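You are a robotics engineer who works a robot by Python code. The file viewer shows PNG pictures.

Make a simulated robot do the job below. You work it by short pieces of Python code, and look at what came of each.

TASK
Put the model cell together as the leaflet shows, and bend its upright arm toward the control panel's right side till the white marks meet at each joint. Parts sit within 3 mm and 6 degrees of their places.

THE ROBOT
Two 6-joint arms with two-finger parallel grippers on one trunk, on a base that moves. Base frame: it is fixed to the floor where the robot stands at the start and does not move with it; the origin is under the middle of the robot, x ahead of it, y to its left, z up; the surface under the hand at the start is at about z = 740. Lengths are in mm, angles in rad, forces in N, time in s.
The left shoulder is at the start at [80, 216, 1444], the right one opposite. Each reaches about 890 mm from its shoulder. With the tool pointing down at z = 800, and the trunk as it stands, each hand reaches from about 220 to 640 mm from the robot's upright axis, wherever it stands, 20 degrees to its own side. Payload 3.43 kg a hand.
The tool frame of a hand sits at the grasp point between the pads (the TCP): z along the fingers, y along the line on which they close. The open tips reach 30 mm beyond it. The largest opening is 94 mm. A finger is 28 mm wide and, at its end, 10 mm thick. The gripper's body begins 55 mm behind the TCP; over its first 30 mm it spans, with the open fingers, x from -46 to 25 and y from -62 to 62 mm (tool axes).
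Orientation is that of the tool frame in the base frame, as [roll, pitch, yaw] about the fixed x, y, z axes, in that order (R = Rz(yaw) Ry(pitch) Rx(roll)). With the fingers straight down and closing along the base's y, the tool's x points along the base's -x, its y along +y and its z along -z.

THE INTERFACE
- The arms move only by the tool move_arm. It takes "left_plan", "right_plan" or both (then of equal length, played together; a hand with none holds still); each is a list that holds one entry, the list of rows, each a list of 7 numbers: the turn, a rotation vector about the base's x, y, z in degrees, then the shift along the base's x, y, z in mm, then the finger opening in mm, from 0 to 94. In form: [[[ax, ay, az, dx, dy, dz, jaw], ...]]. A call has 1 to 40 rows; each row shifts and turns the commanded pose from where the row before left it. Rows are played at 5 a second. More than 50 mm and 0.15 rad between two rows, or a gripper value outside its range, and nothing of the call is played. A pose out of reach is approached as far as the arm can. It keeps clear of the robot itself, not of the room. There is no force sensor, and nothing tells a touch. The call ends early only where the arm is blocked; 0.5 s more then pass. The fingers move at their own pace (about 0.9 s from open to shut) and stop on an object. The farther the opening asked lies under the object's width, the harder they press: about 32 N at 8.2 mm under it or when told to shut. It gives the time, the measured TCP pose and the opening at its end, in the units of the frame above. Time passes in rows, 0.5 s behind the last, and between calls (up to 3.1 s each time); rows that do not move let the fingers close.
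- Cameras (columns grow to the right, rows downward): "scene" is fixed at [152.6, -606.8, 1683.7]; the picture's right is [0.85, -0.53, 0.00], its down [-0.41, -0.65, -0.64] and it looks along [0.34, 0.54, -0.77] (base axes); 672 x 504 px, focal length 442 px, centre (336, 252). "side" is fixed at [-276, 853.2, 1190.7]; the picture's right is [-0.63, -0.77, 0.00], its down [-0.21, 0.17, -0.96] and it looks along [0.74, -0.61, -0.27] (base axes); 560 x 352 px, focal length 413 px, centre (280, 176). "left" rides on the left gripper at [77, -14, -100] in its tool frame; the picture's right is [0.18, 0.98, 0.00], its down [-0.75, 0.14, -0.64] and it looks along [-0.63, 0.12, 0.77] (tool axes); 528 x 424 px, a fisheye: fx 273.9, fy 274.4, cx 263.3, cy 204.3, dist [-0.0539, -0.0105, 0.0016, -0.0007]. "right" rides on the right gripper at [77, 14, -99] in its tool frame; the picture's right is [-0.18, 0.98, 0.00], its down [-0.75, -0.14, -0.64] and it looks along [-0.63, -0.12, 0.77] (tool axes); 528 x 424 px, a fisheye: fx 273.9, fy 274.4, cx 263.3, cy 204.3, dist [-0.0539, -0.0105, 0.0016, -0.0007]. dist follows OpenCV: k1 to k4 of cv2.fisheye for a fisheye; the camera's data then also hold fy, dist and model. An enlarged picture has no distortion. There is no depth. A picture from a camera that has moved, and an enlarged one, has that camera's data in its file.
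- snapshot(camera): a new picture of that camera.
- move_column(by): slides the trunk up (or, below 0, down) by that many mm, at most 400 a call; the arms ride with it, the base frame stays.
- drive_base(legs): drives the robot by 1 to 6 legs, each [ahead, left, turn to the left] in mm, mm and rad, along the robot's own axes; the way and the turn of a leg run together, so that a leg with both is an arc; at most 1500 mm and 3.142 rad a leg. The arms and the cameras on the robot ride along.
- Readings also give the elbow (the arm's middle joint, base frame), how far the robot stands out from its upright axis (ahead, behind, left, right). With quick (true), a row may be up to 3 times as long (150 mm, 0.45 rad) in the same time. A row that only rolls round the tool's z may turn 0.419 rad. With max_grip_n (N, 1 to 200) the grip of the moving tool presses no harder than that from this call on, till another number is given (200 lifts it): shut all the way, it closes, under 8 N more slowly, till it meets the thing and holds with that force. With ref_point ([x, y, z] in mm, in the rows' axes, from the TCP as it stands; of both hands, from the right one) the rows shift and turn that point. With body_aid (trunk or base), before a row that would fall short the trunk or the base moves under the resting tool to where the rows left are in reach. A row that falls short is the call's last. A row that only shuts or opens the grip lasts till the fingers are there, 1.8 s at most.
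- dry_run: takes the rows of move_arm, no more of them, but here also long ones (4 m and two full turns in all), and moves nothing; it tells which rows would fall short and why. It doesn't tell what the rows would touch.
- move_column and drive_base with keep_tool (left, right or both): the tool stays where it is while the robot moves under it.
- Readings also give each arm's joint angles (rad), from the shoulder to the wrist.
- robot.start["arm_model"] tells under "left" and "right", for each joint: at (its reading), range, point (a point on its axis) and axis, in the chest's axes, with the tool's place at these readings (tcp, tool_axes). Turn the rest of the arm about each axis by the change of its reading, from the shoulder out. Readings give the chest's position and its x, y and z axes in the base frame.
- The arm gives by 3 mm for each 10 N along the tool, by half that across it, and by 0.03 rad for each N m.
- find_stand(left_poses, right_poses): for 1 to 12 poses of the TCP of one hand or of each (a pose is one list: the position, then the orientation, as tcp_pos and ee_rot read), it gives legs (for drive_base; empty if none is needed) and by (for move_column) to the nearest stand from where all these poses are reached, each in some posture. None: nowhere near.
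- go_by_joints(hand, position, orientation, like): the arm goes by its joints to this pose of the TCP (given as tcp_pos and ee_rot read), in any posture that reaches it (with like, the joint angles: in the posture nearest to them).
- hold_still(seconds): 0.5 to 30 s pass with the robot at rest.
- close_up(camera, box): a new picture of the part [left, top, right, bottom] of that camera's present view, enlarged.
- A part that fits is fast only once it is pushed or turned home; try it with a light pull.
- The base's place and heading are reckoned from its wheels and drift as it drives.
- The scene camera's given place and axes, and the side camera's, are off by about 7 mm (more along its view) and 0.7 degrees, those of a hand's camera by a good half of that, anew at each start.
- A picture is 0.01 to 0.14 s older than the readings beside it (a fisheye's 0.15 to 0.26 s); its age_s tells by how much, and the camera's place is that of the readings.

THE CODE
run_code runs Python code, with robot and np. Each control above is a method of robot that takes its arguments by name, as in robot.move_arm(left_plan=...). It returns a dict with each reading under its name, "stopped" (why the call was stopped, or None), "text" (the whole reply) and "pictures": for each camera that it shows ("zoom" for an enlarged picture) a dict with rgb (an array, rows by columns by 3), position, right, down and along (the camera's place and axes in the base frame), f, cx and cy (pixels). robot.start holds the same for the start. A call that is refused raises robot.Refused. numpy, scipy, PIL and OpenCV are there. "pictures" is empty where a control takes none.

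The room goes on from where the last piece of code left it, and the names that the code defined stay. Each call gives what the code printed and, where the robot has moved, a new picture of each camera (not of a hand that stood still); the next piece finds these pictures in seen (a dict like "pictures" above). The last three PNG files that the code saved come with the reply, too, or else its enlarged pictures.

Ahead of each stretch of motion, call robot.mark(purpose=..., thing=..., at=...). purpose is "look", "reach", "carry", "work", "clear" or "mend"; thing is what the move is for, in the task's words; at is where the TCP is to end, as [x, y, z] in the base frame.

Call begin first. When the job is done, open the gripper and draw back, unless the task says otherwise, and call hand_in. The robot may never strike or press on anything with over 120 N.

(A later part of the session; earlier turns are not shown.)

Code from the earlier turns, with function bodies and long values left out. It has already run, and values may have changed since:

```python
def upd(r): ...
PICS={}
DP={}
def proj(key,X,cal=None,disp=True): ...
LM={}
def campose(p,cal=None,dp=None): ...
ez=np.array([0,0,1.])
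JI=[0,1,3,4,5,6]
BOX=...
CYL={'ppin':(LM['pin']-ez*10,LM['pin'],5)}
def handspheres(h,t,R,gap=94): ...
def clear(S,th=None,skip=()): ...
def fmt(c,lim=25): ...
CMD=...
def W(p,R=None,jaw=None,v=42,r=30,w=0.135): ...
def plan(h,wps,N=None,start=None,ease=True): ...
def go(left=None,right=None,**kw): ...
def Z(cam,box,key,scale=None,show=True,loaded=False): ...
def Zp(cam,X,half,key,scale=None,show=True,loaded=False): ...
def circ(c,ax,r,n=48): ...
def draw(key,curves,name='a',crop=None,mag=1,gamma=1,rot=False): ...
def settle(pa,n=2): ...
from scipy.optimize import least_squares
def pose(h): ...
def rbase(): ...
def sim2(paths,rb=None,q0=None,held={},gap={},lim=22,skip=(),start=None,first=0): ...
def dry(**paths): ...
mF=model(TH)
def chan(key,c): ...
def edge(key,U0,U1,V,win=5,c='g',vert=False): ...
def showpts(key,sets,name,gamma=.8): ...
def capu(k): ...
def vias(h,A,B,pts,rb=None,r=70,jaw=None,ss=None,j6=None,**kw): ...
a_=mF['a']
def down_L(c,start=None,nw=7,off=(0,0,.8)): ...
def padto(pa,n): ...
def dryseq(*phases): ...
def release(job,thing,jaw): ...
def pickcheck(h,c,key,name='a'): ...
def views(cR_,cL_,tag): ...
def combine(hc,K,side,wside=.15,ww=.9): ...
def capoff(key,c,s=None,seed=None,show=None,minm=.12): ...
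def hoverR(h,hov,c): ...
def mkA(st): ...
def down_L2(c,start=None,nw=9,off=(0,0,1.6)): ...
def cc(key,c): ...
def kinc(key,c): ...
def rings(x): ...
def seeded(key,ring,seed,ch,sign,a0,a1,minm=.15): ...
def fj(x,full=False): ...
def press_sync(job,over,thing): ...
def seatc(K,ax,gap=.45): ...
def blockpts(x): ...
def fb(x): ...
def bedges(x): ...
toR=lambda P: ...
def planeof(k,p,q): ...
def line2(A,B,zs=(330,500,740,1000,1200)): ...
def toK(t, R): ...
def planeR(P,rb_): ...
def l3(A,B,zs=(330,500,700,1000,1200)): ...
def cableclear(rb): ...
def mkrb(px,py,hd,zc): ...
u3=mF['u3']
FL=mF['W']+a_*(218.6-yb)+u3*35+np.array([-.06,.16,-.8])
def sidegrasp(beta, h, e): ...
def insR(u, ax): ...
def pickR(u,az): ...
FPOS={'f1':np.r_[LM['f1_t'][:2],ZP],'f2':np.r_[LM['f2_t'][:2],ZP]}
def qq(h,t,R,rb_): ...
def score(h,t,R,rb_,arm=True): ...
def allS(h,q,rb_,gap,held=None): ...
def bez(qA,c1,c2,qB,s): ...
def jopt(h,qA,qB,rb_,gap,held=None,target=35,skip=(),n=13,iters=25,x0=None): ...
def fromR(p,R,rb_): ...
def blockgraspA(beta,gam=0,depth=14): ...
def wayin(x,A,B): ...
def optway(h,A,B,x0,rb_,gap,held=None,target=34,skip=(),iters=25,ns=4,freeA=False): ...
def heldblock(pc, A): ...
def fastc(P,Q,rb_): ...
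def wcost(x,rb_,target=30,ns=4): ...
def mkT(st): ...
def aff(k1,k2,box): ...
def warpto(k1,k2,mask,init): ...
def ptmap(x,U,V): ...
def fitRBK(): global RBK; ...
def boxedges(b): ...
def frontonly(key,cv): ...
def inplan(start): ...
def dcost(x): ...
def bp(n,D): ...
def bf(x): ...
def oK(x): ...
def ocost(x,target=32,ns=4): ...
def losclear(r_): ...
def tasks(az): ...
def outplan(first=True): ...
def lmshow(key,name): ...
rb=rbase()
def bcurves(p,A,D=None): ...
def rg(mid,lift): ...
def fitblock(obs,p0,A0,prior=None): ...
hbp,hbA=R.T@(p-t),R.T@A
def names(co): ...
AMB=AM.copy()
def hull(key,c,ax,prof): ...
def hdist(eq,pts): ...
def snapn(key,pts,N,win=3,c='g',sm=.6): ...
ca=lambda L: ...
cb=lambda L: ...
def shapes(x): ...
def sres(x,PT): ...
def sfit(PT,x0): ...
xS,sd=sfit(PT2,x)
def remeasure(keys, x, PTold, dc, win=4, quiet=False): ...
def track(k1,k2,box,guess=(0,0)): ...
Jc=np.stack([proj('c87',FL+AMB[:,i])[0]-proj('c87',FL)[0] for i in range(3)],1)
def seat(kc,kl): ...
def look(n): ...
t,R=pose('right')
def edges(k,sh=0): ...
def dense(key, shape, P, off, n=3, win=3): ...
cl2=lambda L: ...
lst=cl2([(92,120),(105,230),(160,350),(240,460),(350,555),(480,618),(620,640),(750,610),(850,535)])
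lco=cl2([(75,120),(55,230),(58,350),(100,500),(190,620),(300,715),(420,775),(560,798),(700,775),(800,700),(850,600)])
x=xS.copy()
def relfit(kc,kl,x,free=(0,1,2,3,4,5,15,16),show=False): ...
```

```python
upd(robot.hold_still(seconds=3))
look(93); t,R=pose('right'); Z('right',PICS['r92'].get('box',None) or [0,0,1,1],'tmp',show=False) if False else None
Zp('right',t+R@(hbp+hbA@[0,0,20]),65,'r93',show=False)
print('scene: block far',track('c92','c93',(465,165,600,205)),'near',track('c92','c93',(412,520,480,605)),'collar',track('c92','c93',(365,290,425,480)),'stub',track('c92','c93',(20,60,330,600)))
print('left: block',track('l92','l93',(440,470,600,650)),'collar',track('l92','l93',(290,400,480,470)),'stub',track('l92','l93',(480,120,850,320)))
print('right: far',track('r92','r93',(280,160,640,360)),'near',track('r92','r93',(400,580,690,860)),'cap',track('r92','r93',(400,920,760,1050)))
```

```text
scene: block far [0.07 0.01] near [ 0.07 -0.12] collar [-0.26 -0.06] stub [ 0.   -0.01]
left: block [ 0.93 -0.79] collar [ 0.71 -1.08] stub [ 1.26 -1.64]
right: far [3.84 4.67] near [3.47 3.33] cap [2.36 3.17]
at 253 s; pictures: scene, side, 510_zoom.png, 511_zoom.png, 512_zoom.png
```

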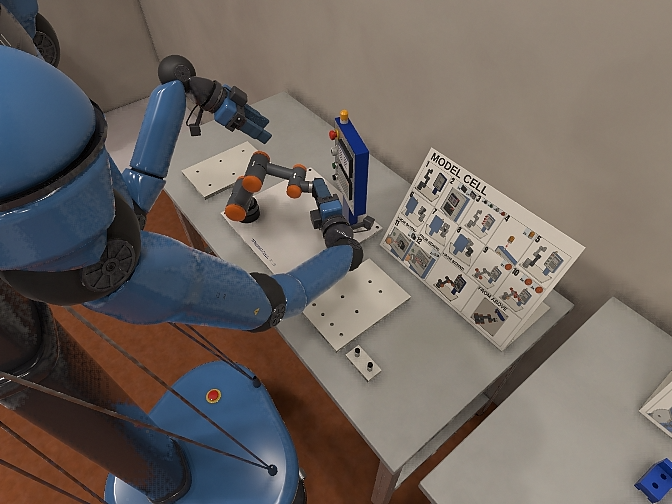

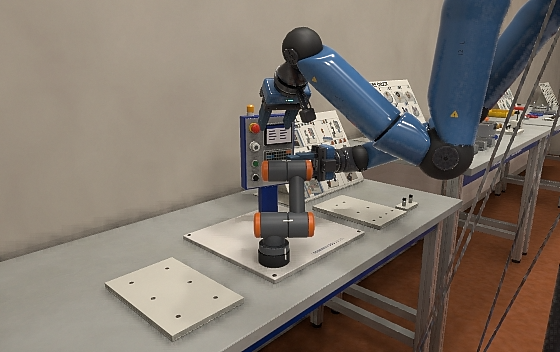

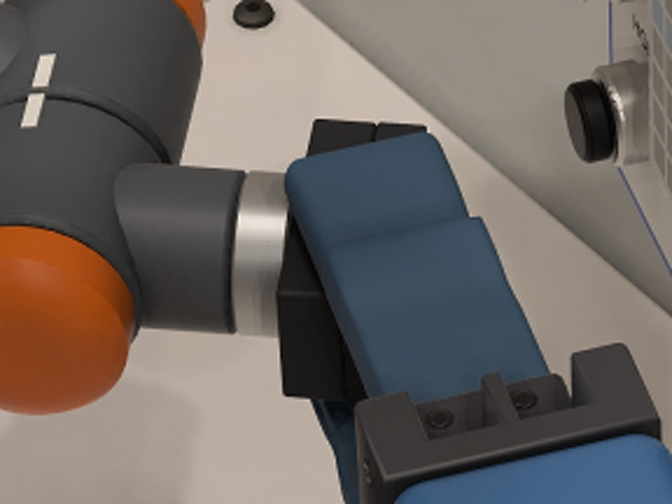

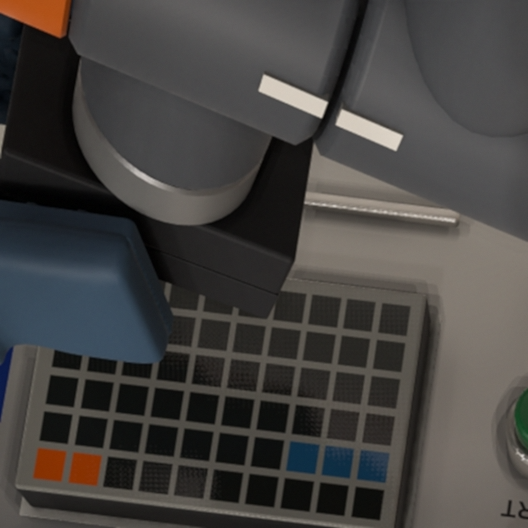

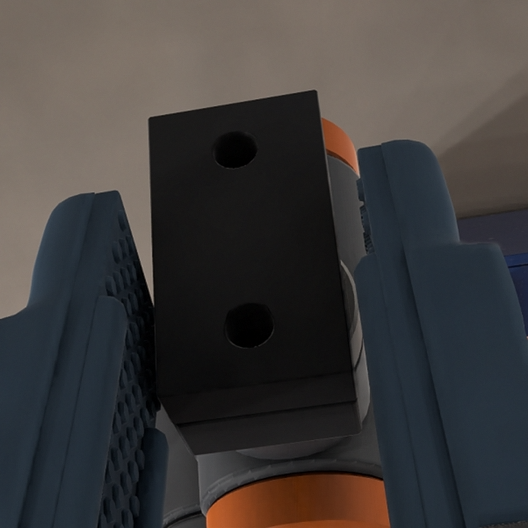

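```python
sc=np.linalg.norm(proj('s47',mF['S']+a_)-proj('s47',mF['S'])); print('px/mm',sc)
for k in ['s%d'%i for i in range(46,57)]:
    if k in PICS:
        try: print(k,capu(k),'L top',round(edge(k,385,405,228,c='o'),2),'R top/bottom',round(edge(k,912,928,222,c='o'),2),round(edge(k,922,936,472,c='o'),2))
        except Exception as e: print(k,e)
```

```text
px/mm 4.48203653977897
s46 index 100 is out of bounds for axis 0 with size 100
s47 (np.float64(20.03), np.float64(19.78)) L top 228.12 R top/bottom 221.96 472.64
s48 (np.float64(18.82), np.float64(16.84)) L top 227.98 R top/bottom 220.46 471.32
s49 (np.float64(20.47), np.float64(20.2)) L top 227.99 R top/bottom 221.0 471.45
s50 (np.float64(19.04), np.float64(19.1)) L top 228.71 R top/bottom 223.88 474.2
s51 (np.float64(20.5), np.float64(20.2)) L top 228.5 R top/bottom 223.38 473.7
s52 (np.float64(20.08), np.float64(19.3)) L top 228.47 R top/bottom 222.17 473.36
s53 (np.float64(20.43), np.float64(20.21)) L top 228.04 R top/bottom 221.59 471.91
s54 (np.float64(6.35), np.float64(4.12)) L top 227.86 R top/bottom 219.88 467.45
s55 (np.float64(20.01), np.float64(19.75)) L top 228.0 R top/bottom 222.18 473.14
s56 (np.float64(20.07), np.float64(19.76)) L top 227.91 R top/bottom 222.17 473.14
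at 253 s; pictures: none, as the robot has not moved
```

```python
Z('left',[180,15,225,60],'l94',show=False); PICS['l94']['pid']=PICS['l86']['pid']; draw('l94',[],'a',gamma=.7)
pos=campose(PICS['l94'],None,DP)[0]; print('cam a-offset from cap seam',(pos-LM['kwrR'])@a_,np.linalg.norm(pos-LM['kwrR']))
Zp('side',mF['S']+ez*50,45,'s94',show=False); draw('s94',[],'b',gamma=.7)
print('travel from c86',(track('c86','c88',(590,150,790,200),(-133,13))-track('c86','c88',(20,60,330,600))))
print(np.linalg.lstsq(Jc[:,[0,2]],track('c86','c88',(590,150,790,200),(-133,13))-track('c86','c88',(20,60,330,600))+Jc[:,1]*1.1,rcond=None)[0])
t,R=pose('right'); Zp('right',FL-a_*12+ez*-8,22,'r94',show=False); draw('r94',[],'c',gamma=.55)
```

```text
cam a-offset from cap seam 1.8720031749510273 251.68464962474937
travel from c86 [-134.44   12.72]
[  2.47 -16.57]
at 253 s; pictures: a.png, b.png, c.png
```

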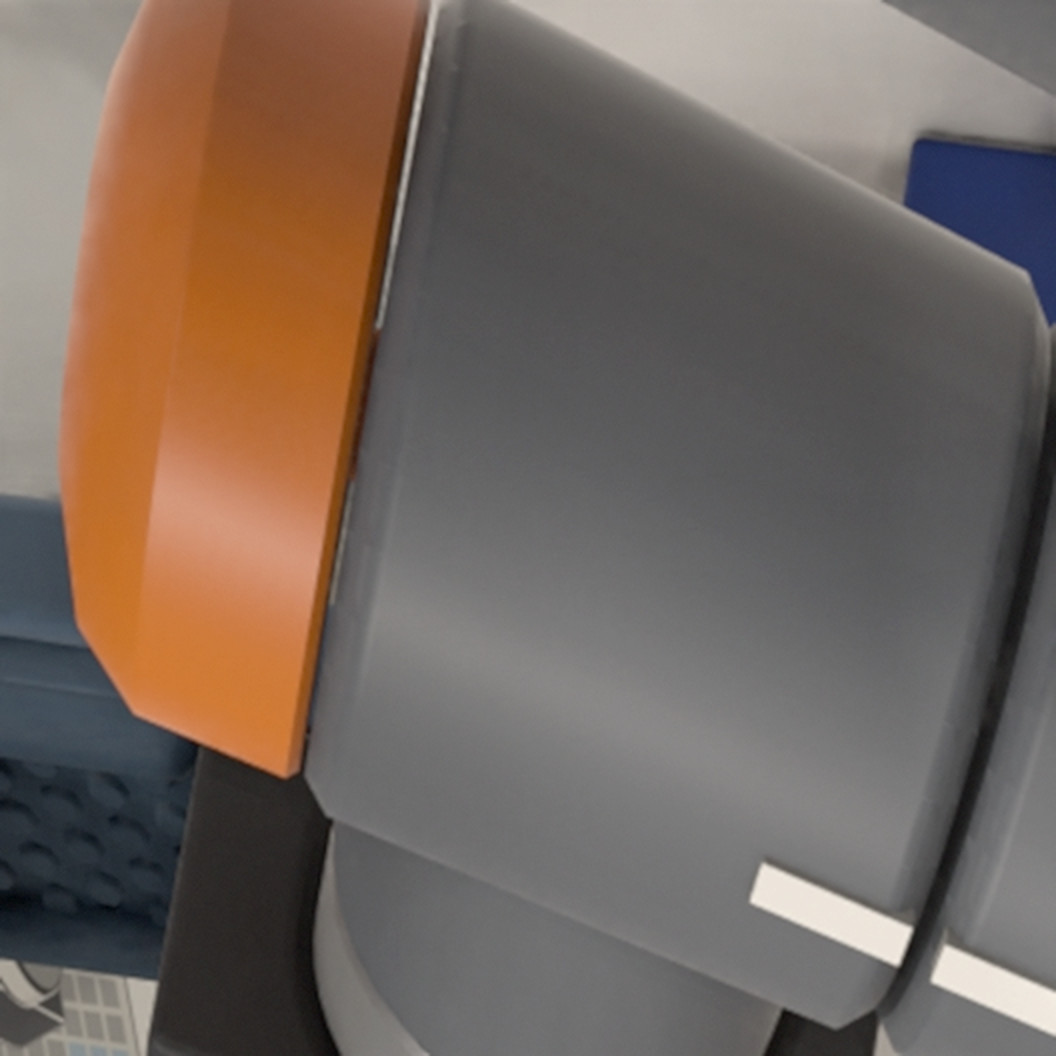

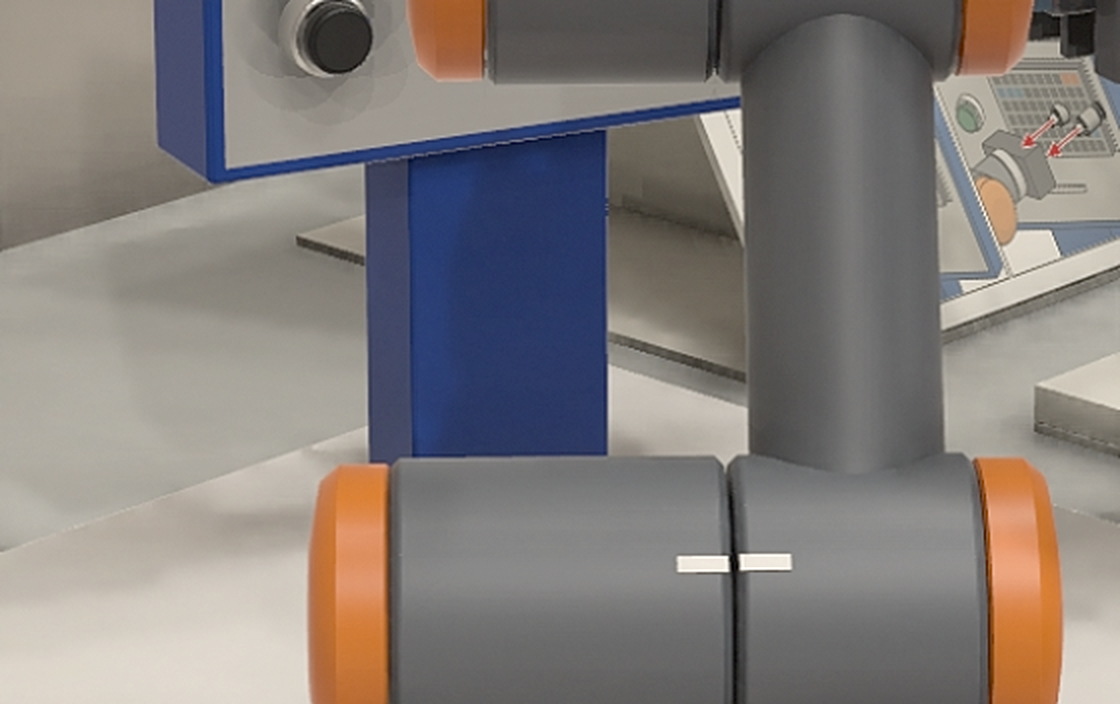

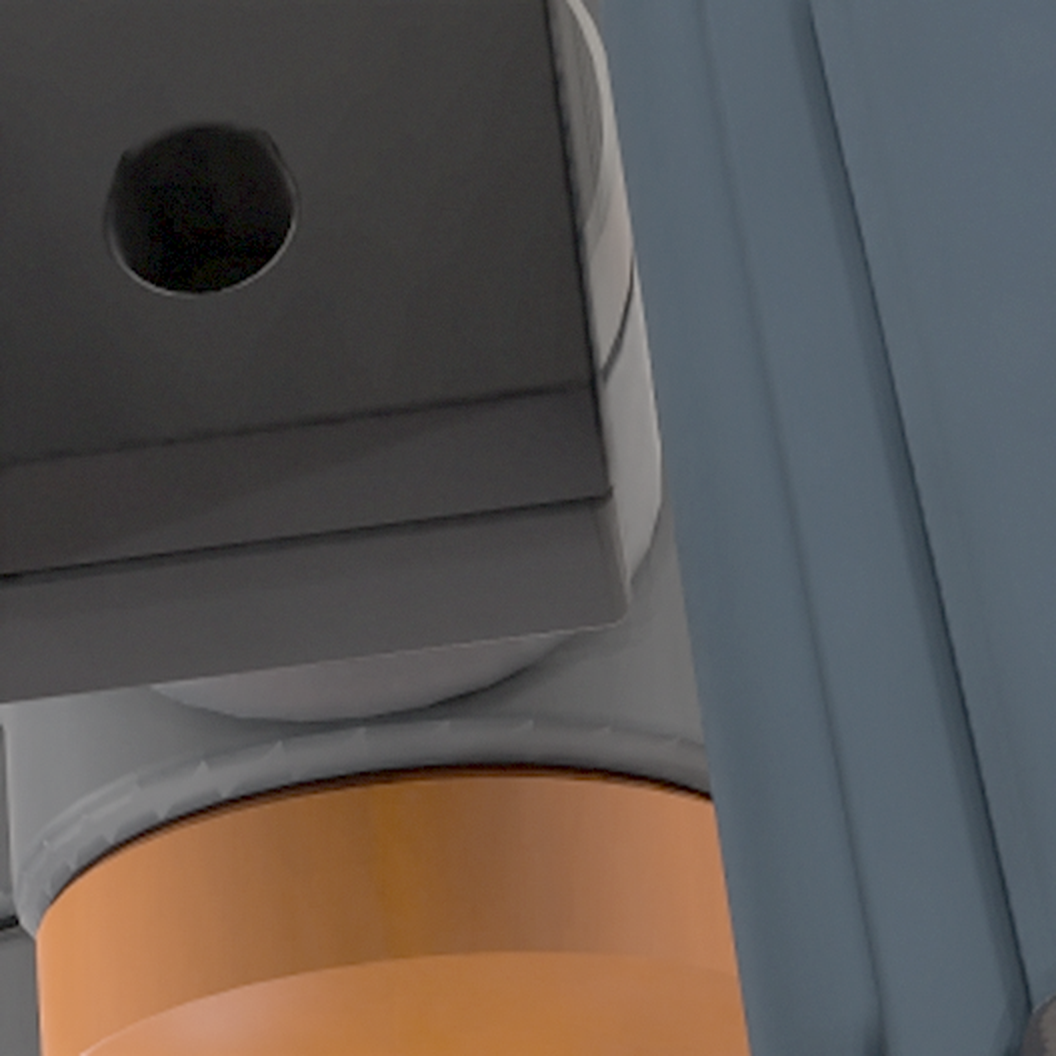

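```python
robot.mark(purpose='work',thing='gripper block',at=CMD['right'][0].tolist())
p0,R0,_=CMD['right']
go(right=[(p0,R0,0)],max_grip_n=1.5)
look(95); t,R=pose('right'); Zp('right',t+R@(hbp+hbA@[0,0,20]),65,'r95',show=False)
def cmpB(a,b):
    print('scene: block far',track('c'+a,'c'+b,(465,165,600,205)),'near',track('c'+a,'c'+b,(412,520,480,605)),'collar',track('c'+a,'c'+b,(365,290,425,480)),'stub',track('c'+a,'c'+b,(20,60,330,600)))
    print('left: block',track('l'+a,'l'+b,(440,470,600,650)),'collar',track('l'+a,'l'+b,(290,400,480,470)),'stub',track('l'+a,'l'+b,(480,120,850,320)))
cmpB('93','95'); draw('c95',[],'a'); draw('l95',[],'b',gamma=.8); draw('r95',[],'c',gamma=.55)
```

```text
right t= 254.8 tcp [540.68 118.72 919.2 ] err [ 0.84 -0.14  1.51] tool-frame [ 0.87 -1.5   0.06] rot [ 0.11  0.21 -0.72] gap 26.1 fk [-0.7   0.42  0.43] zc 1397.7
scene: block far [0.82 7.03] near [0.07 5.81] collar [0.45 6.59] stub [0.78 5.73]
left: block [-0.92 -0.98] collar [  0.82 -11.75] stub [ 1.05 -9.9 ]
at 255 s; pictures: scene, right, side, a.png, b.png, c.png
```

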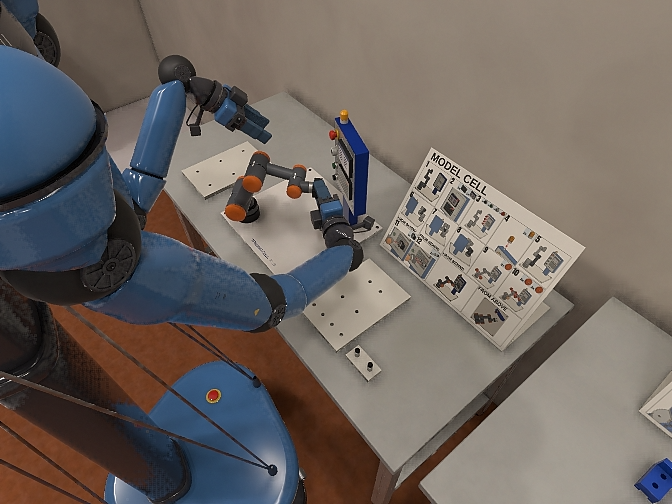

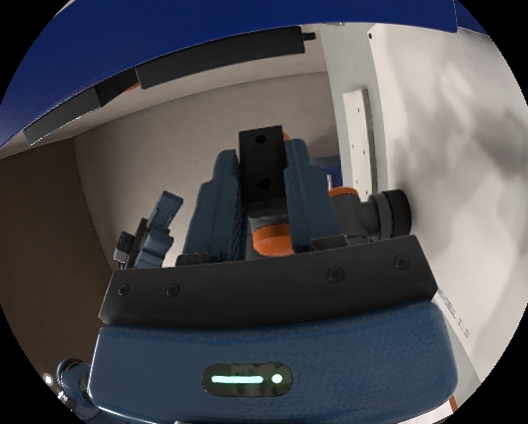

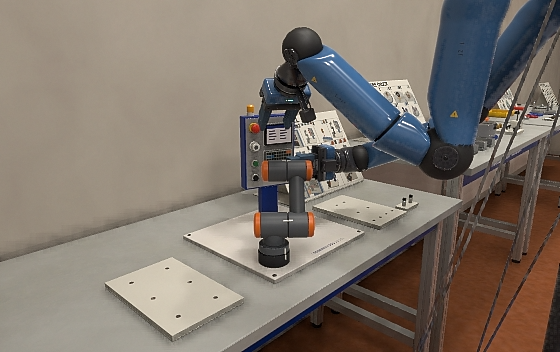

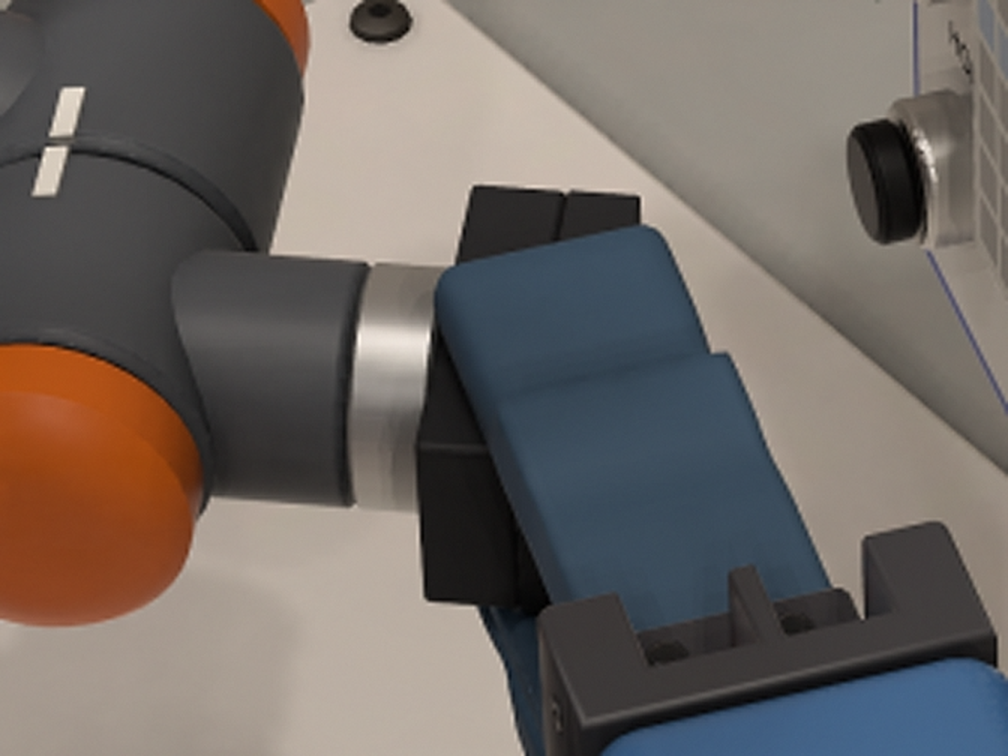

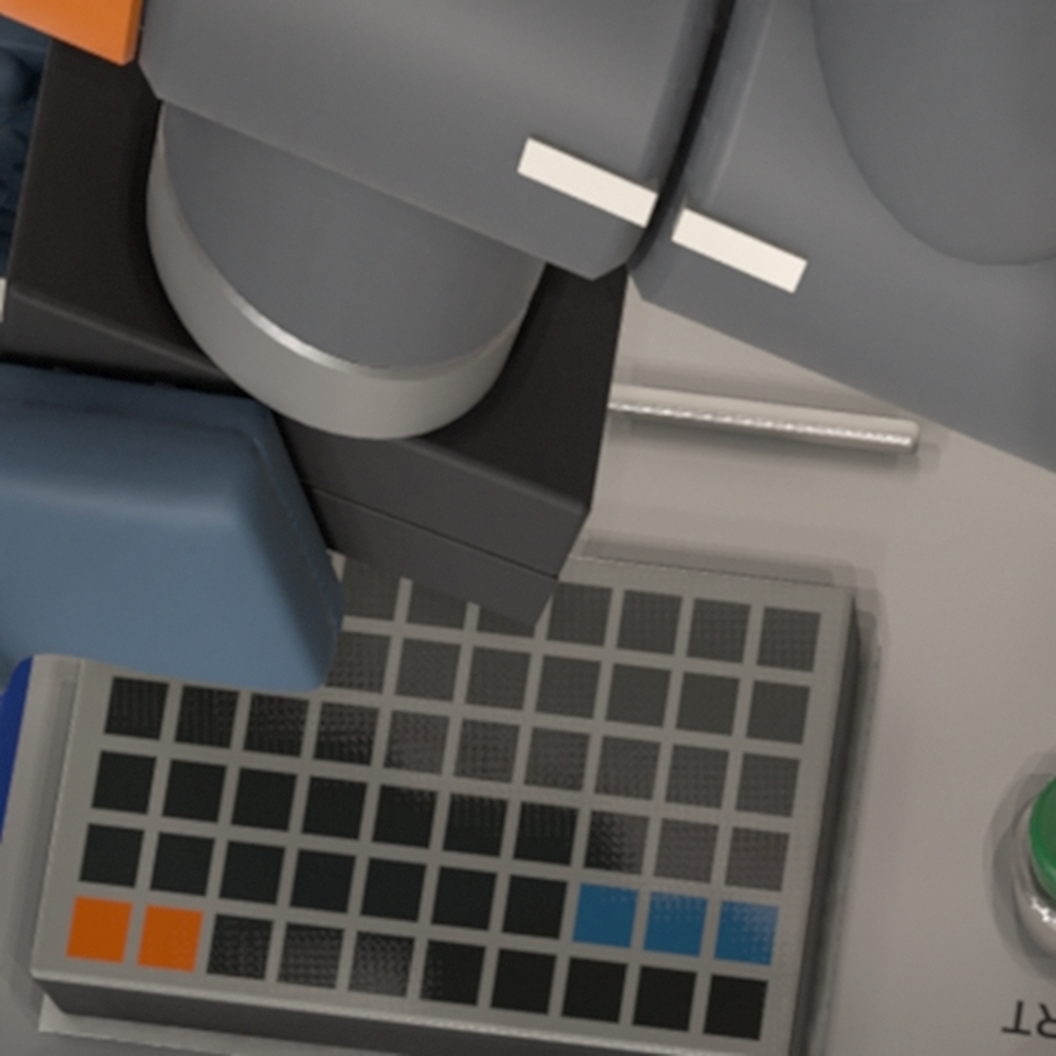

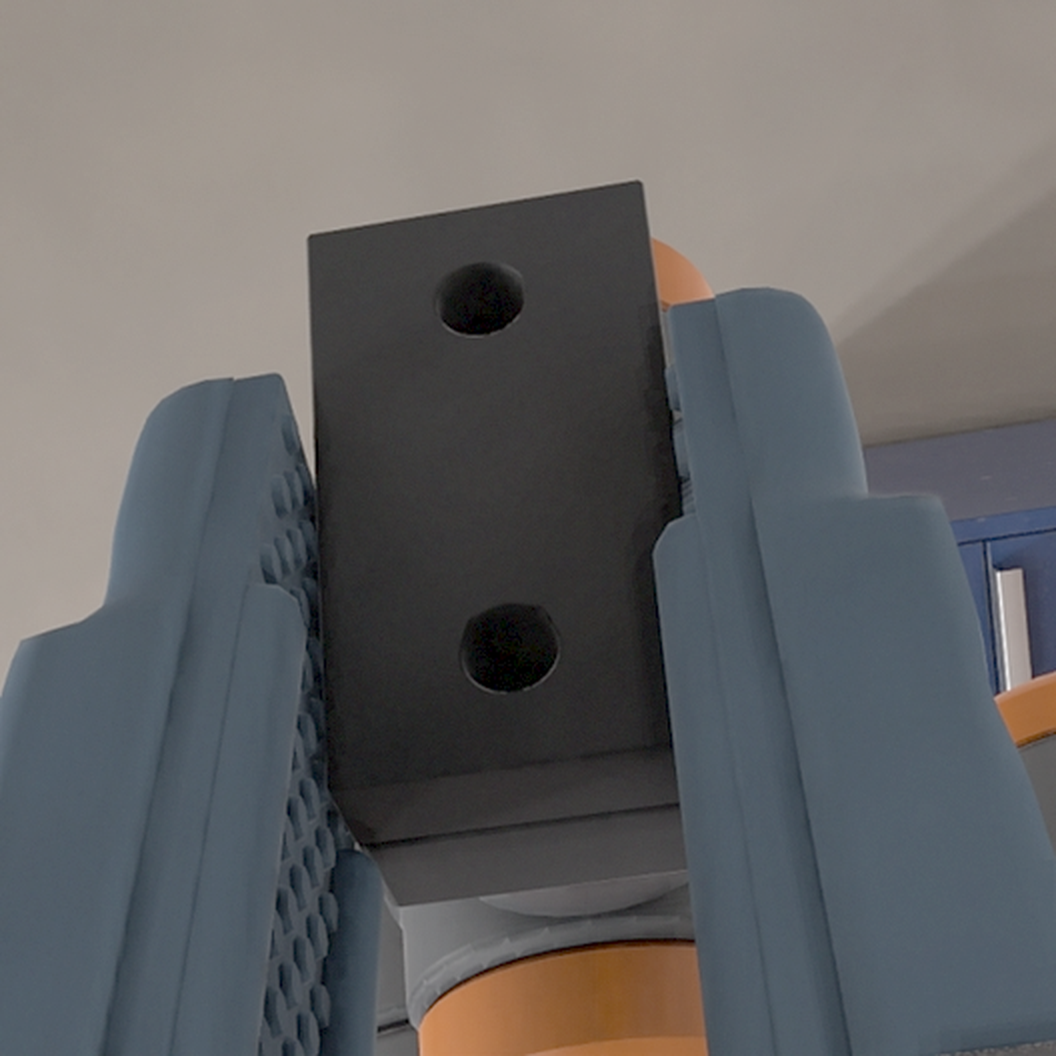

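```python
p0,R0,_=CMD['right']
go(right=[(p0+ez*1.3,R0,0)]*2)
look(96); t,R=pose('right'); Zp('right',t+R@(hbp+hbA@[0,0,20]),65,'r96',show=False)
def cmpB(a,b,g=(0,0),gl=(0,0)):
    print('scene: block far',track('c'+a,'c'+b,(465,165,600,215),g),'near',track('c'+a,'c'+b,(412,520,480,610),g),'collar',track('c'+a,'c'+b,(372,245,425,520),g),'stub',track('c'+a,'c'+b,(220,230,335,520),g),'wrist',track('c'+a,'c'+b,(20,60,200,630),g))
    print('left: block',track('l'+a,'l'+b,(440,470,575,540),gl),'collar',track('l'+a,'l'+b,(290,400,480,470),gl),'stub',track('l'+a,'l'+b,(480,120,850,320),gl))
cmpB('95','96',(0,-5),(0,8))
def edges(k,dv=0):
    sl=Jc[1,2]/Jc[0,2]; out={}
    for n,(u0,u1,v) in dict(stubT=(300,350,253),colT=(385,415,259),stubB=(290,335,496),colB=(372,405,503)).items():
        e=edge(k,u0,u1,v+dv,win=7); out[n]=round(float(e-sl*((u0+u1)/2-360)),2)
    print(k,out,'collar low by (px)',round((out['colT']+out['colB']-out['stubT']-out['stubB'])/2,2))
edges('c93',2); edges('c95',8); edges('c96',3); draw('c96',[],'a',crop=(250,150,680,650),mag=2)
```

```text
right t= 255.5 tcp [540.68 118.72 919.6 ] err [ 0.84 -0.14  0.61] tool-frame [ 0.86 -0.6   0.06] rot [ 0.08  0.34 -0.72] gap 26.1 fk [-1.36  1.3  -0.12] zc 1398.2
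scene: block far [-0.48 -1.69] near [-0.13 -1.56] collar [-0.55 -1.47] stub [-0.23 -1.2 ] wrist [-0.52 -0.86]
left: block [ 1.67 -0.39] collar [ 1.87 -0.41] stub [ 3.19 -3.15]
c93 {'stubT': 254.41, 'colT': 255.33, 'stubB': 502.02, 'colB': 502.38} collar low by (px) 0.64
c95 {'stubT': 261.08, 'colT': 261.09, 'stubB': 507.46, 'colB': 509.16} collar low by (px) 0.86
c96 {'stubT': 259.64, 'colT': 259.96, 'stubB': 506.8, 'colB': 508.25} collar low by (px) 0.89
at 256 s; pictures: scene, side, a.png
```

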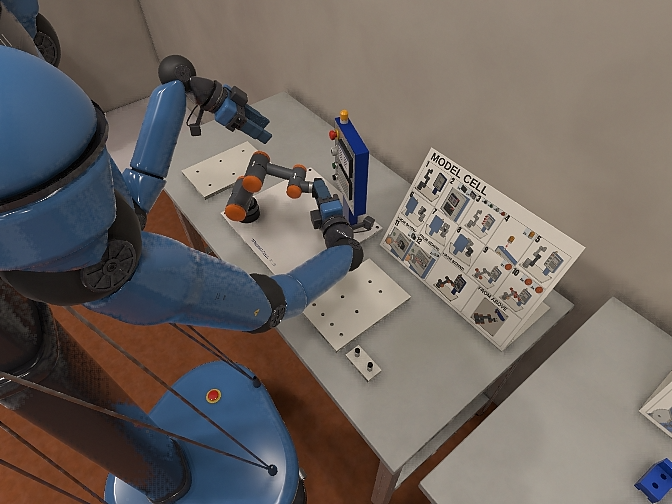

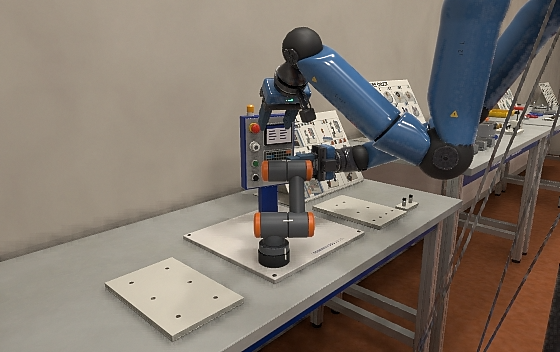

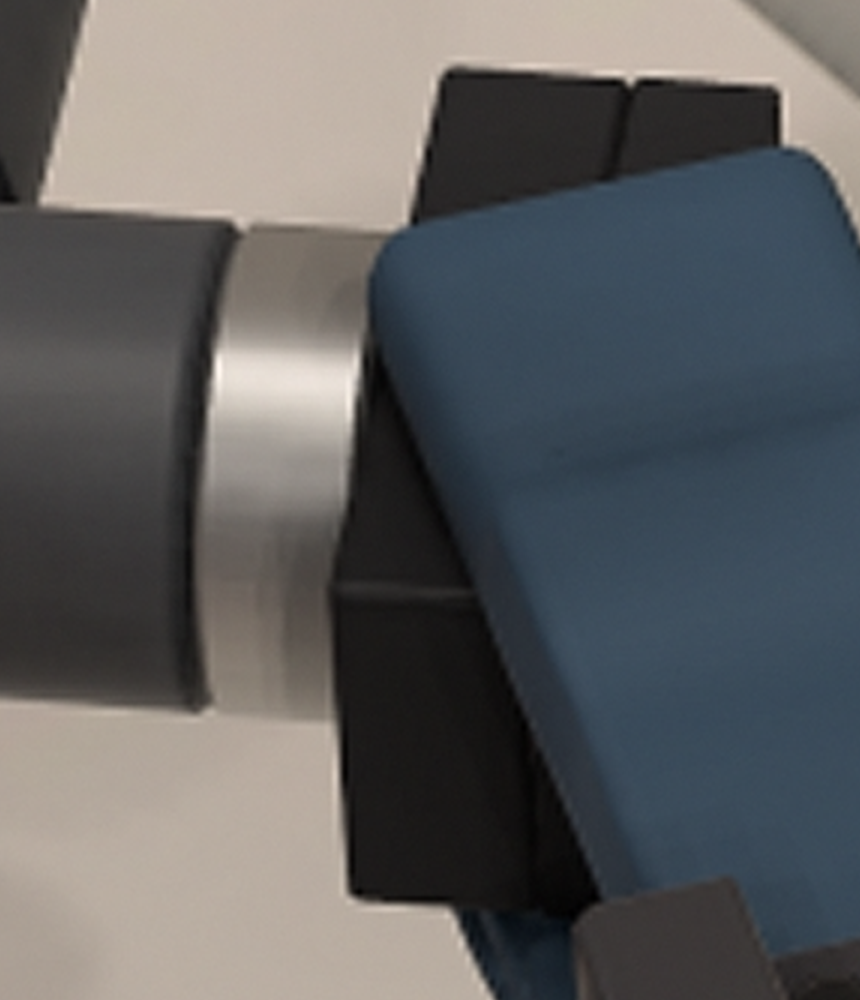

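```python
p0,R0,_=CMD['right']
go(right=[(p0+ez*1.1,R0,0)]*2)
look(97); t,R=pose('right'); Zp('right',t+R@(hbp+hbA@[0,0,20]),65,'r97',show=False)
cmpB('95','97',(0,-5),(0,8)); edges('c97',3); draw('c97',[],'a',crop=(250,150,680,650),mag=2)
print('vs before block',track('c87','c97',(220,230,335,520)),track('c87','c97',(20,60,200,630)))
```

```text
right t= 256.0 tcp [540.99 119.81 919.4 ] err [ 1.15  0.96 -0.69] tool-frame [0.9  0.7  1.19] rot [-0.03  0.37 -0.66] gap 26.1 fk [-0.29  0.3   0.48] zc 1398.2
scene: block far [-3.07 -6.94] near [-2.24 -6.63] collar [-3.11 -6.41] stub [-2.32 -5.61] wrist [-3.36 -4.59]
left: block [-1.88  4.31] collar [-1.49  4.34] stub [-0.31  0.56]
c97 {'stubT': 254.76, 'colT': 255.98, 'stubB': 502.78, 'colB': 502.77} collar low by (px) 0.61
vs before block [-3.42  3.66] [-3.76  3.7 ]
at 256 s; pictures: scene, side, a.png
```

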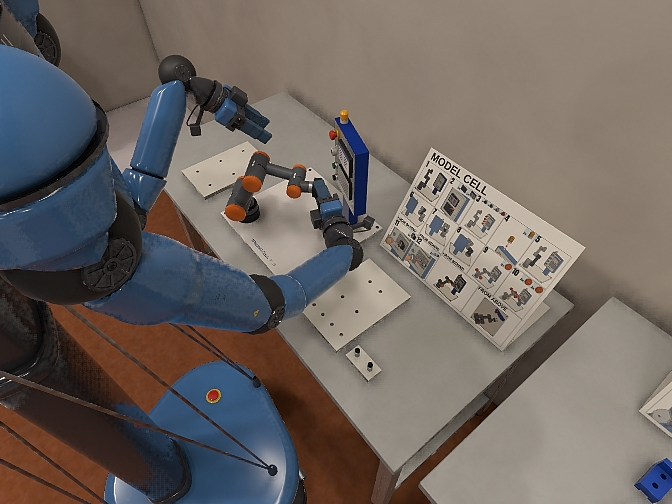

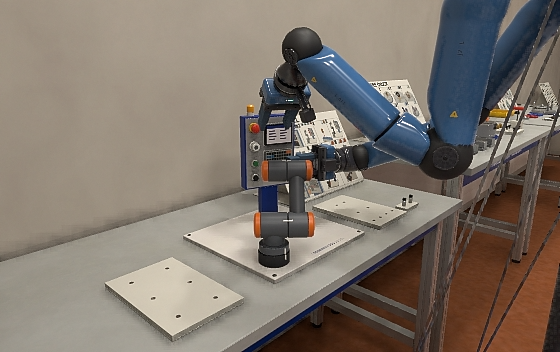

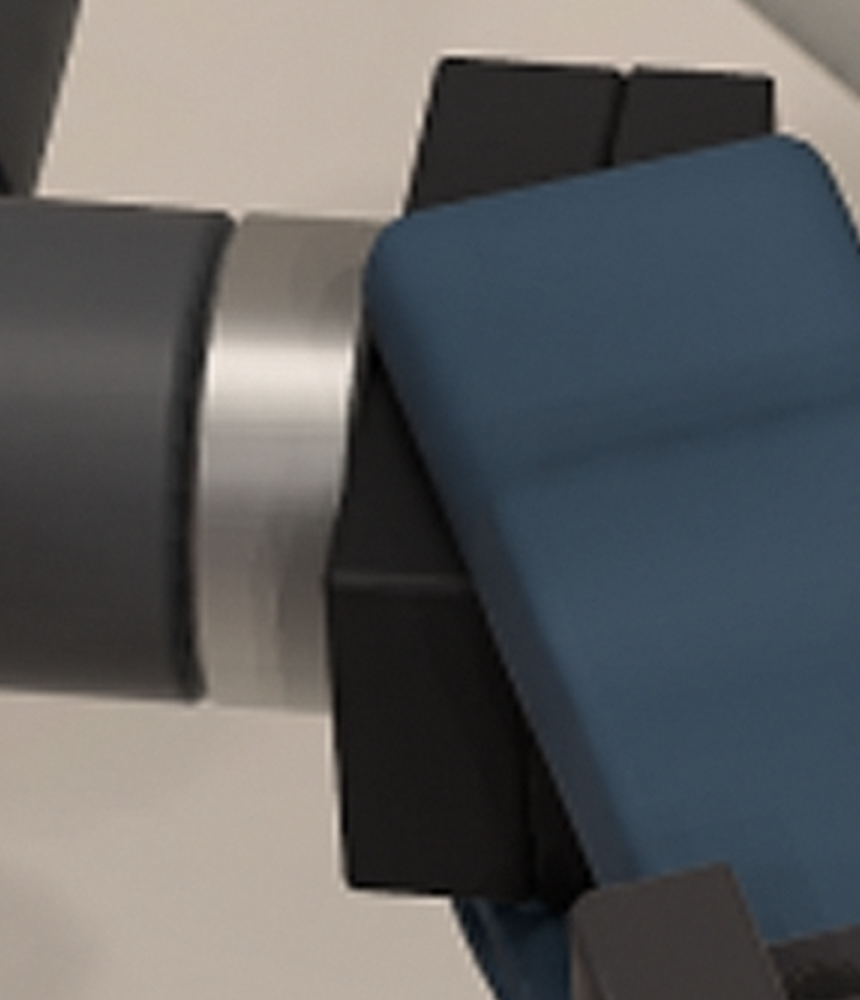

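```python
F0=FL+AMB@(xS[:3]+[.3,-.4,-.45]); print('flange',F0)
BOX['mblock']=(F0+u3*19.7,AMB,np.array([12.7,23.8,10.3])); CYL['mcollar']=(F0,F0+u3*9.5,15.1)
HO={'L':F0+u3*29.94+AMB[:,1]*14.94,'R':F0+u3*29.94-AMB[:,1]*14.94}; print(HO)
def fgrasp(beta,h,e):
    b=np.radians(-beta); u=np.array([np.sin(b),0,np.cos(b)]); w=np.array([np.cos(b),0,-np.sin(b)]); return np.array([-12.3,0,27.5])+u*h-w*e,u
def heldfinger(pb,u): return np.array([[*(pb-u*s_),5.8] for s_ in(5.8,11,16,21.5)]+[[*(pb+u*s_),3] for s_ in(1,5)])
for beta in(62,66,68,70):
    pbF,uF=fgrasp(beta,5.5,3.5); HF=heldfinger(pbF,uF); RiF=insR(uF,-u3)
    for hole,so in(('L',12),('L',0),('R',0)):
        P=HO[hole]+u3*so-RiF@pbF; S=np.r_[handspheres('right',P,RiF,11.5),np.c_[HF[:4,:3]@RiF.T+P,HF[:4,3],np.full(4,6)]]
        print(beta,hole,so,fmt(clear(S),22),qq('right',P,RiF,rb)[JI])
    for az in(65,75,85):
        R=pickR(uF,az); P=FPOS['f2']-R@pbF; print('    pick',az,fmt(clear(handspheres('right',P,R,30),skip=('f2',)),25),qq('right',P,R,rb)[JI].round(2),round(float(score('right',P,R,rb)[0]),2),round(float(score('right',FPOS['f1']-R@pbF,R,rb)[0]),2))
```

```text
flange [528.36 160.28 919.22]
{'L': array([561.21, 153.93, 919.37]), 'R': array([543.04, 130.21, 919.37])}
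Traceback (most recent call last):
  File "code249", line 11, in <module>
    print(beta,hole,so,fmt(clear(S),22),qq('right',P,RiF,rb)[JI])
                                        ~~~~~~~~~~~~~~~~~~~~^^^^
TypeError: 'NoneType' object is not subscriptable
at 256 s; pictures: none, as the robot has not moved
```

```python
def qs_(P,R,r_=None):
    q=qq('right',P,R,r_ or rb); return None if q is None else q[JI].round(2)
rb=rbase()
for beta in(62,66,68,70):
    pbF,uF=fgrasp(beta,5.5,3.5); HF=heldfinger(pbF,uF); RiF=insR(uF,-u3)
    for hole,so in(('L',12),('L',0),('R',0)):
        P=HO[hole]+u3*so-RiF@pbF; S=np.r_[handspheres('right',P,RiF,11.5),np.c_[HF[:4,:3]@RiF.T+P,HF[:4,3],np.full(4,6)]]
        print(beta,hole,so,fmt(clear(S),22),qs_(P,RiF))
    for az in(65,75,85):
        R=pickR(uF,az); P=FPOS['f2']-R@pbF; print('    pick',az,fmt(clear(handspheres('right',P,R,30),skip=('f2',)),25),qs_(P,R),round(float(score('right',P,R,rb)[0]),2),round(float(score('right',FPOS['f1']-R@pbF,R,rb)[0]),2))
```

```text
62 L 12 kbm:8(finger) mblock:12(held) panel:16(finger) None
62 L 0 mblock:-0(held) kbm:19(finger) mcollar:20(held) panel:21(body) mpin:21(held) None
62 R 0 mblock:-0(held) mcollar:20(held) mpin:21(held) [-0.37  0.5   0.6   1.83 -1.1   2.6 ]
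    pick 65 ftray:4(finger) f1:14(finger) table:15(finger) [ 0.6   0.02  1.15  1.06 -1.51  1.14] 0.22 0.14
    pick 75 ftray:4(finger) table:15(finger) f1:17(finger) [ 0.57  0.12  1.02  1.   -1.62  1.05] 0.32 0.24
    pick 85 ftray:4(finger) table:15(finger) f1:21(finger) [ 0.54  0.23  0.87  0.93 -1.7   0.95] 0.31 0.34
66 L 12 kbm:11(finger) mblock:12(held) panel:20(finger) [-0.39  0.69  0.23  1.99 -1.08  2.38]
66 L 0 mblock:-0(held) mcollar:20(held) mpin:21(held) [-0.41  0.59  0.44  1.95 -1.02  2.48]
66 R 0 mblock:-0(held) mcollar:20(held) mpin:21(held) [-0.38  0.42  0.73  1.85 -1.01  2.64]
    pick 65 ftray:4(finger) table:15(finger) f1:15(finger) [ 0.62  0.05  1.06  1.12 -1.54  1.08] 0.25 0.16
    pick 75 ftray:4(finger) table:15(finger) f1:19(finger) [ 0.59  0.16  0.92  1.05 -1.64  0.99] 0.36 0.27
    pick 85 ftray:4(finger) table:15(finger) f1:22(finger) [ 0.56  0.29  0.73  0.97 -1.71  0.88] 0.3 0.34
68 L 12 kbm:12(finger) mblock:12(held) panel:20(finger) [-0.4   0.58  0.45  1.96 -1.    2.48]
68 L 0 mblock:-0(held) mcollar:20(held) mpin:21(held) [-0.42  0.53  0.54  1.95 -0.97  2.52]
68 R 0 mblock:-0(held) mcollar:20(held) mpin:21(held) [-0.39  0.39  0.78  1.87 -0.96  2.65]
    pick 65 ftray:4(finger) table:15(finger) f1:16(finger) [ 0.63  0.07  1.01  1.14 -1.55  1.05] 0.27 0.18
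    pick 75 ftray:4(finger) table:15(finger) f1:19(finger) [ 0.6   0.18  0.86  1.07 -1.65  0.96] 0.36 0.29
    pick 85 ftray:4(finger) table:15(finger) f1:23(finger) [ 0.57  0.32  0.65  0.98 -1.71  0.83] 0.3 0.33
70 L 12 kbm:12(finger) mblock:12(held) panel:21(finger) [-0.41  0.53  0.55  1.97 -0.95  2.51]
70 L 0 mblock:-0(held) mcollar:20(held) mpin:21(held) [-0.43  0.49  0.61  1.96 -0.92  2.54]
70 R 0 mblock:-0(held) mcollar:20(held) mpin:21(held) [-0.4   0.36  0.83  1.88 -0.92  2.65]
    pick 65 ftray:4(finger) table:15(finger) f1:17(finger) [ 0.64  0.09  0.96  1.17 -1.56  1.01] 0.29 0.2
    pick 75 ftray:4(finger) table:15(finger) f1:20(finger) [ 0.61  0.21  0.79  1.09 -1.66  0.92] 0.35 0.31
    pick 85 ftray:4(finger) table:15(finger) f1:24(finger) [ 0.57  0.37  0.54  1.   -1.7   0.78] 0.3 0.33
at 256 s; pictures: none, as the robot has not moved
```

```python
pbF,uF=fgrasp(70,5.5,3.5); HF=heldfinger(pbF,uF); RiF=insR(uF,-u3); print(pbF,uF)
Rp=pickR(uF,75); tp={f:FPOS[f]-Rp@pbF for f in FPOS}; OFF=np.array([-1.0,-1.0,-1.0])   # the arm's usual landing error
p0,R0,_=CMD['right']; st=[p0-ez*1.2,R0,40]
def reachplan(st,f,back=42,jaw0=40):
    A=(st[0]-a_*back+u3*4,st[1]); B=(tp[f]+OFF-Rp[:,2]*8+ez*42,Rp)
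    return plan('right',[W(*A,jaw=jaw0,v=18,r=20)]+vias('right',A,B,[(478,-110,895)],r=90,jaw=30)+[W(*B,r=26),W(tp[f]+OFF+ez*8,v=16,r=4),W(tp[f]+OFF,v=8)],start=st)
pa=reachplan(st,'f2')
q=sim2({'right':pa},start={'left':CMD['left'],'right':st},lim=40)
for P,Q,j in pa: print(P,j,qs_(P,Q),fmt(clear(handspheres('right',P,Q,j)),20))
```

```text
[-18.67   0.    26.09] [-0.94  0.    0.34]
right: rows 19 ikerr 0.0 jm 0.26 dq 0.18 |j6| 0.97 q [ 0.62  0.21  0.78  1.09 -1.66  0.91] | ftray:3(finger) mblock:7(finger) f2:9(finger) mcollar:12(finger) table:14(finger) stub:16(finger) mpin:20(finger) f1:21(finger) wr:32(finger)
   arms apart (151, 0)
[533.57 108.82 918.89] 40 [-0.42  0.36  0.83  1.85 -0.97  2.66] mblock:7(finger) mcollar:12(finger) stub:16(finger)
[524.27  93.47 918.81] 40 [-0.39  0.3   0.92  1.82 -0.99  2.7 ] mblock:9(finger)
[516.74  75.88 917.8 ] 30 [-0.36  0.25  0.99  1.78 -1.01  2.7 ] 
[511.4   53.35 915.23] 30 [-0.31  0.2   1.06  1.73 -1.05  2.64] 
[506.07  27.31 912.  ] 30 [-0.25  0.16  1.12  1.67 -1.1   2.54] 
[500.75   1.26 908.78] 30 [-0.19  0.12  1.17  1.62 -1.15  2.44] 
[495.41 -24.82 905.53] 30 [-0.13  0.09  1.22  1.58 -1.2   2.34] 
[489.73 -51.83 901.59] 30 [-0.06  0.06  1.26  1.54 -1.25  2.22] 
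[483.36 -80.63 896.27] 30 [ 0.02  0.04  1.28  1.5  -1.32  2.09] 
[ 476.08 -111.84  889.11] 30 [ 0.11  0.02  1.29  1.45 -1.39  1.95] 
[ 467.64 -146.08  879.56] 30 [ 0.21  0.02  1.29  1.4  -1.48  1.8 ] 
[ 457.78 -183.66  866.91] 30 [ 0.32  0.02  1.26  1.34 -1.57  1.63] 
[ 447.38 -221.62  852.55] 30 [ 0.43  0.04  1.22  1.26 -1.65  1.47] 
[ 437.08 -259.21  838.25] 30 [ 0.53  0.07  1.16  1.19 -1.71  1.29] 
[ 429.64 -286.33  826.63] 30 [ 0.6   0.1   1.1   1.13 -1.75  1.15] 
[ 426.95 -296.07  813.12] 30 [ 0.63  0.13  1.03  1.1  -1.74  1.06] f2:16(finger)
[ 427.35 -294.56  797.37] 30 [ 0.62  0.16  0.93  1.09 -1.7   0.99] f2:9(finger)
[ 427.91 -292.45  785.  ] 30 [ 0.62  0.19  0.84  1.09 -1.67  0.94] f2:9(finger) ftray:10(finger)
[ 427.94 -292.35  778.15] 30 [ 0.62  0.21  0.78  1.09 -1.66  0.91] ftray:3(finger) f2:9(finger) table:14(finger)
at 256 s; pictures: none, as the robot has not moved
```

```python
robot.mark(purpose='clear',thing='gripper block',at=(st[0]-a_*42).tolist())
go(right=[(p0-ez*.8,R0,40),(st[0],R0,40),(st[0],R0,40)],max_grip_n=20)
robot.mark(purpose='reach',thing='model finger',at=tp['f2'].tolist())
if dry(right=pa):
    go(right=settle(pa,3))
    look(98); cmpB('97','98'); edges('c98',3)
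    Zp('right',FPOS['f2']+ez*14,50,'r98',show=False)
    def fcurves(b,ax,H=27.2): return [circ(b,ax,5.75,24),circ(b+ax*H,ax,5.0,24)]
    draw('r98',fcurves(FPOS['f2'],ez)+fcurves(FPOS['f1'],ez),'a',gamma=.7); draw('c98',[],'b'); Zp('side',FPOS['f2']+ez*14,15,'s98')
```

```text
right t= 257.2 tcp [539.79 119.92 920.1 ] err [-0.05  1.07  1.21] tool-frame [-0.28 -1.21  1.03] rot [ 0.07  0.28 -0.77] gap 40.1 fk [-0.42  1.47  1.92] zc 1398.2
every row is in reach
right t= 261.7 tcp [ 428.46 -290.94  779.3 ] err [0.52 1.4  1.15] tool-frame [1.59 0.14 1.01] rot [ 0.71 -0.08 -0.02] gap 29.9 fk [-0.67  1.11  1.51] zc 1398.2
scene: block far [-0.55 -2.15] near [-0.81 -2.13] collar [-1.03 -2.2 ] stub [-0.59 -1.79] wrist [-1.01 -1.51]
left: block [1.41 7.78] collar [-0.81  7.6 ] stub [1.85 6.83]
c98 {'stubT': 253.81, 'colT': 253.43, 'stubB': 500.23, 'colB': 501.84} collar low by (px) 0.61
at 262 s; pictures: scene, right, side, a.png, b.png, s98.png
```

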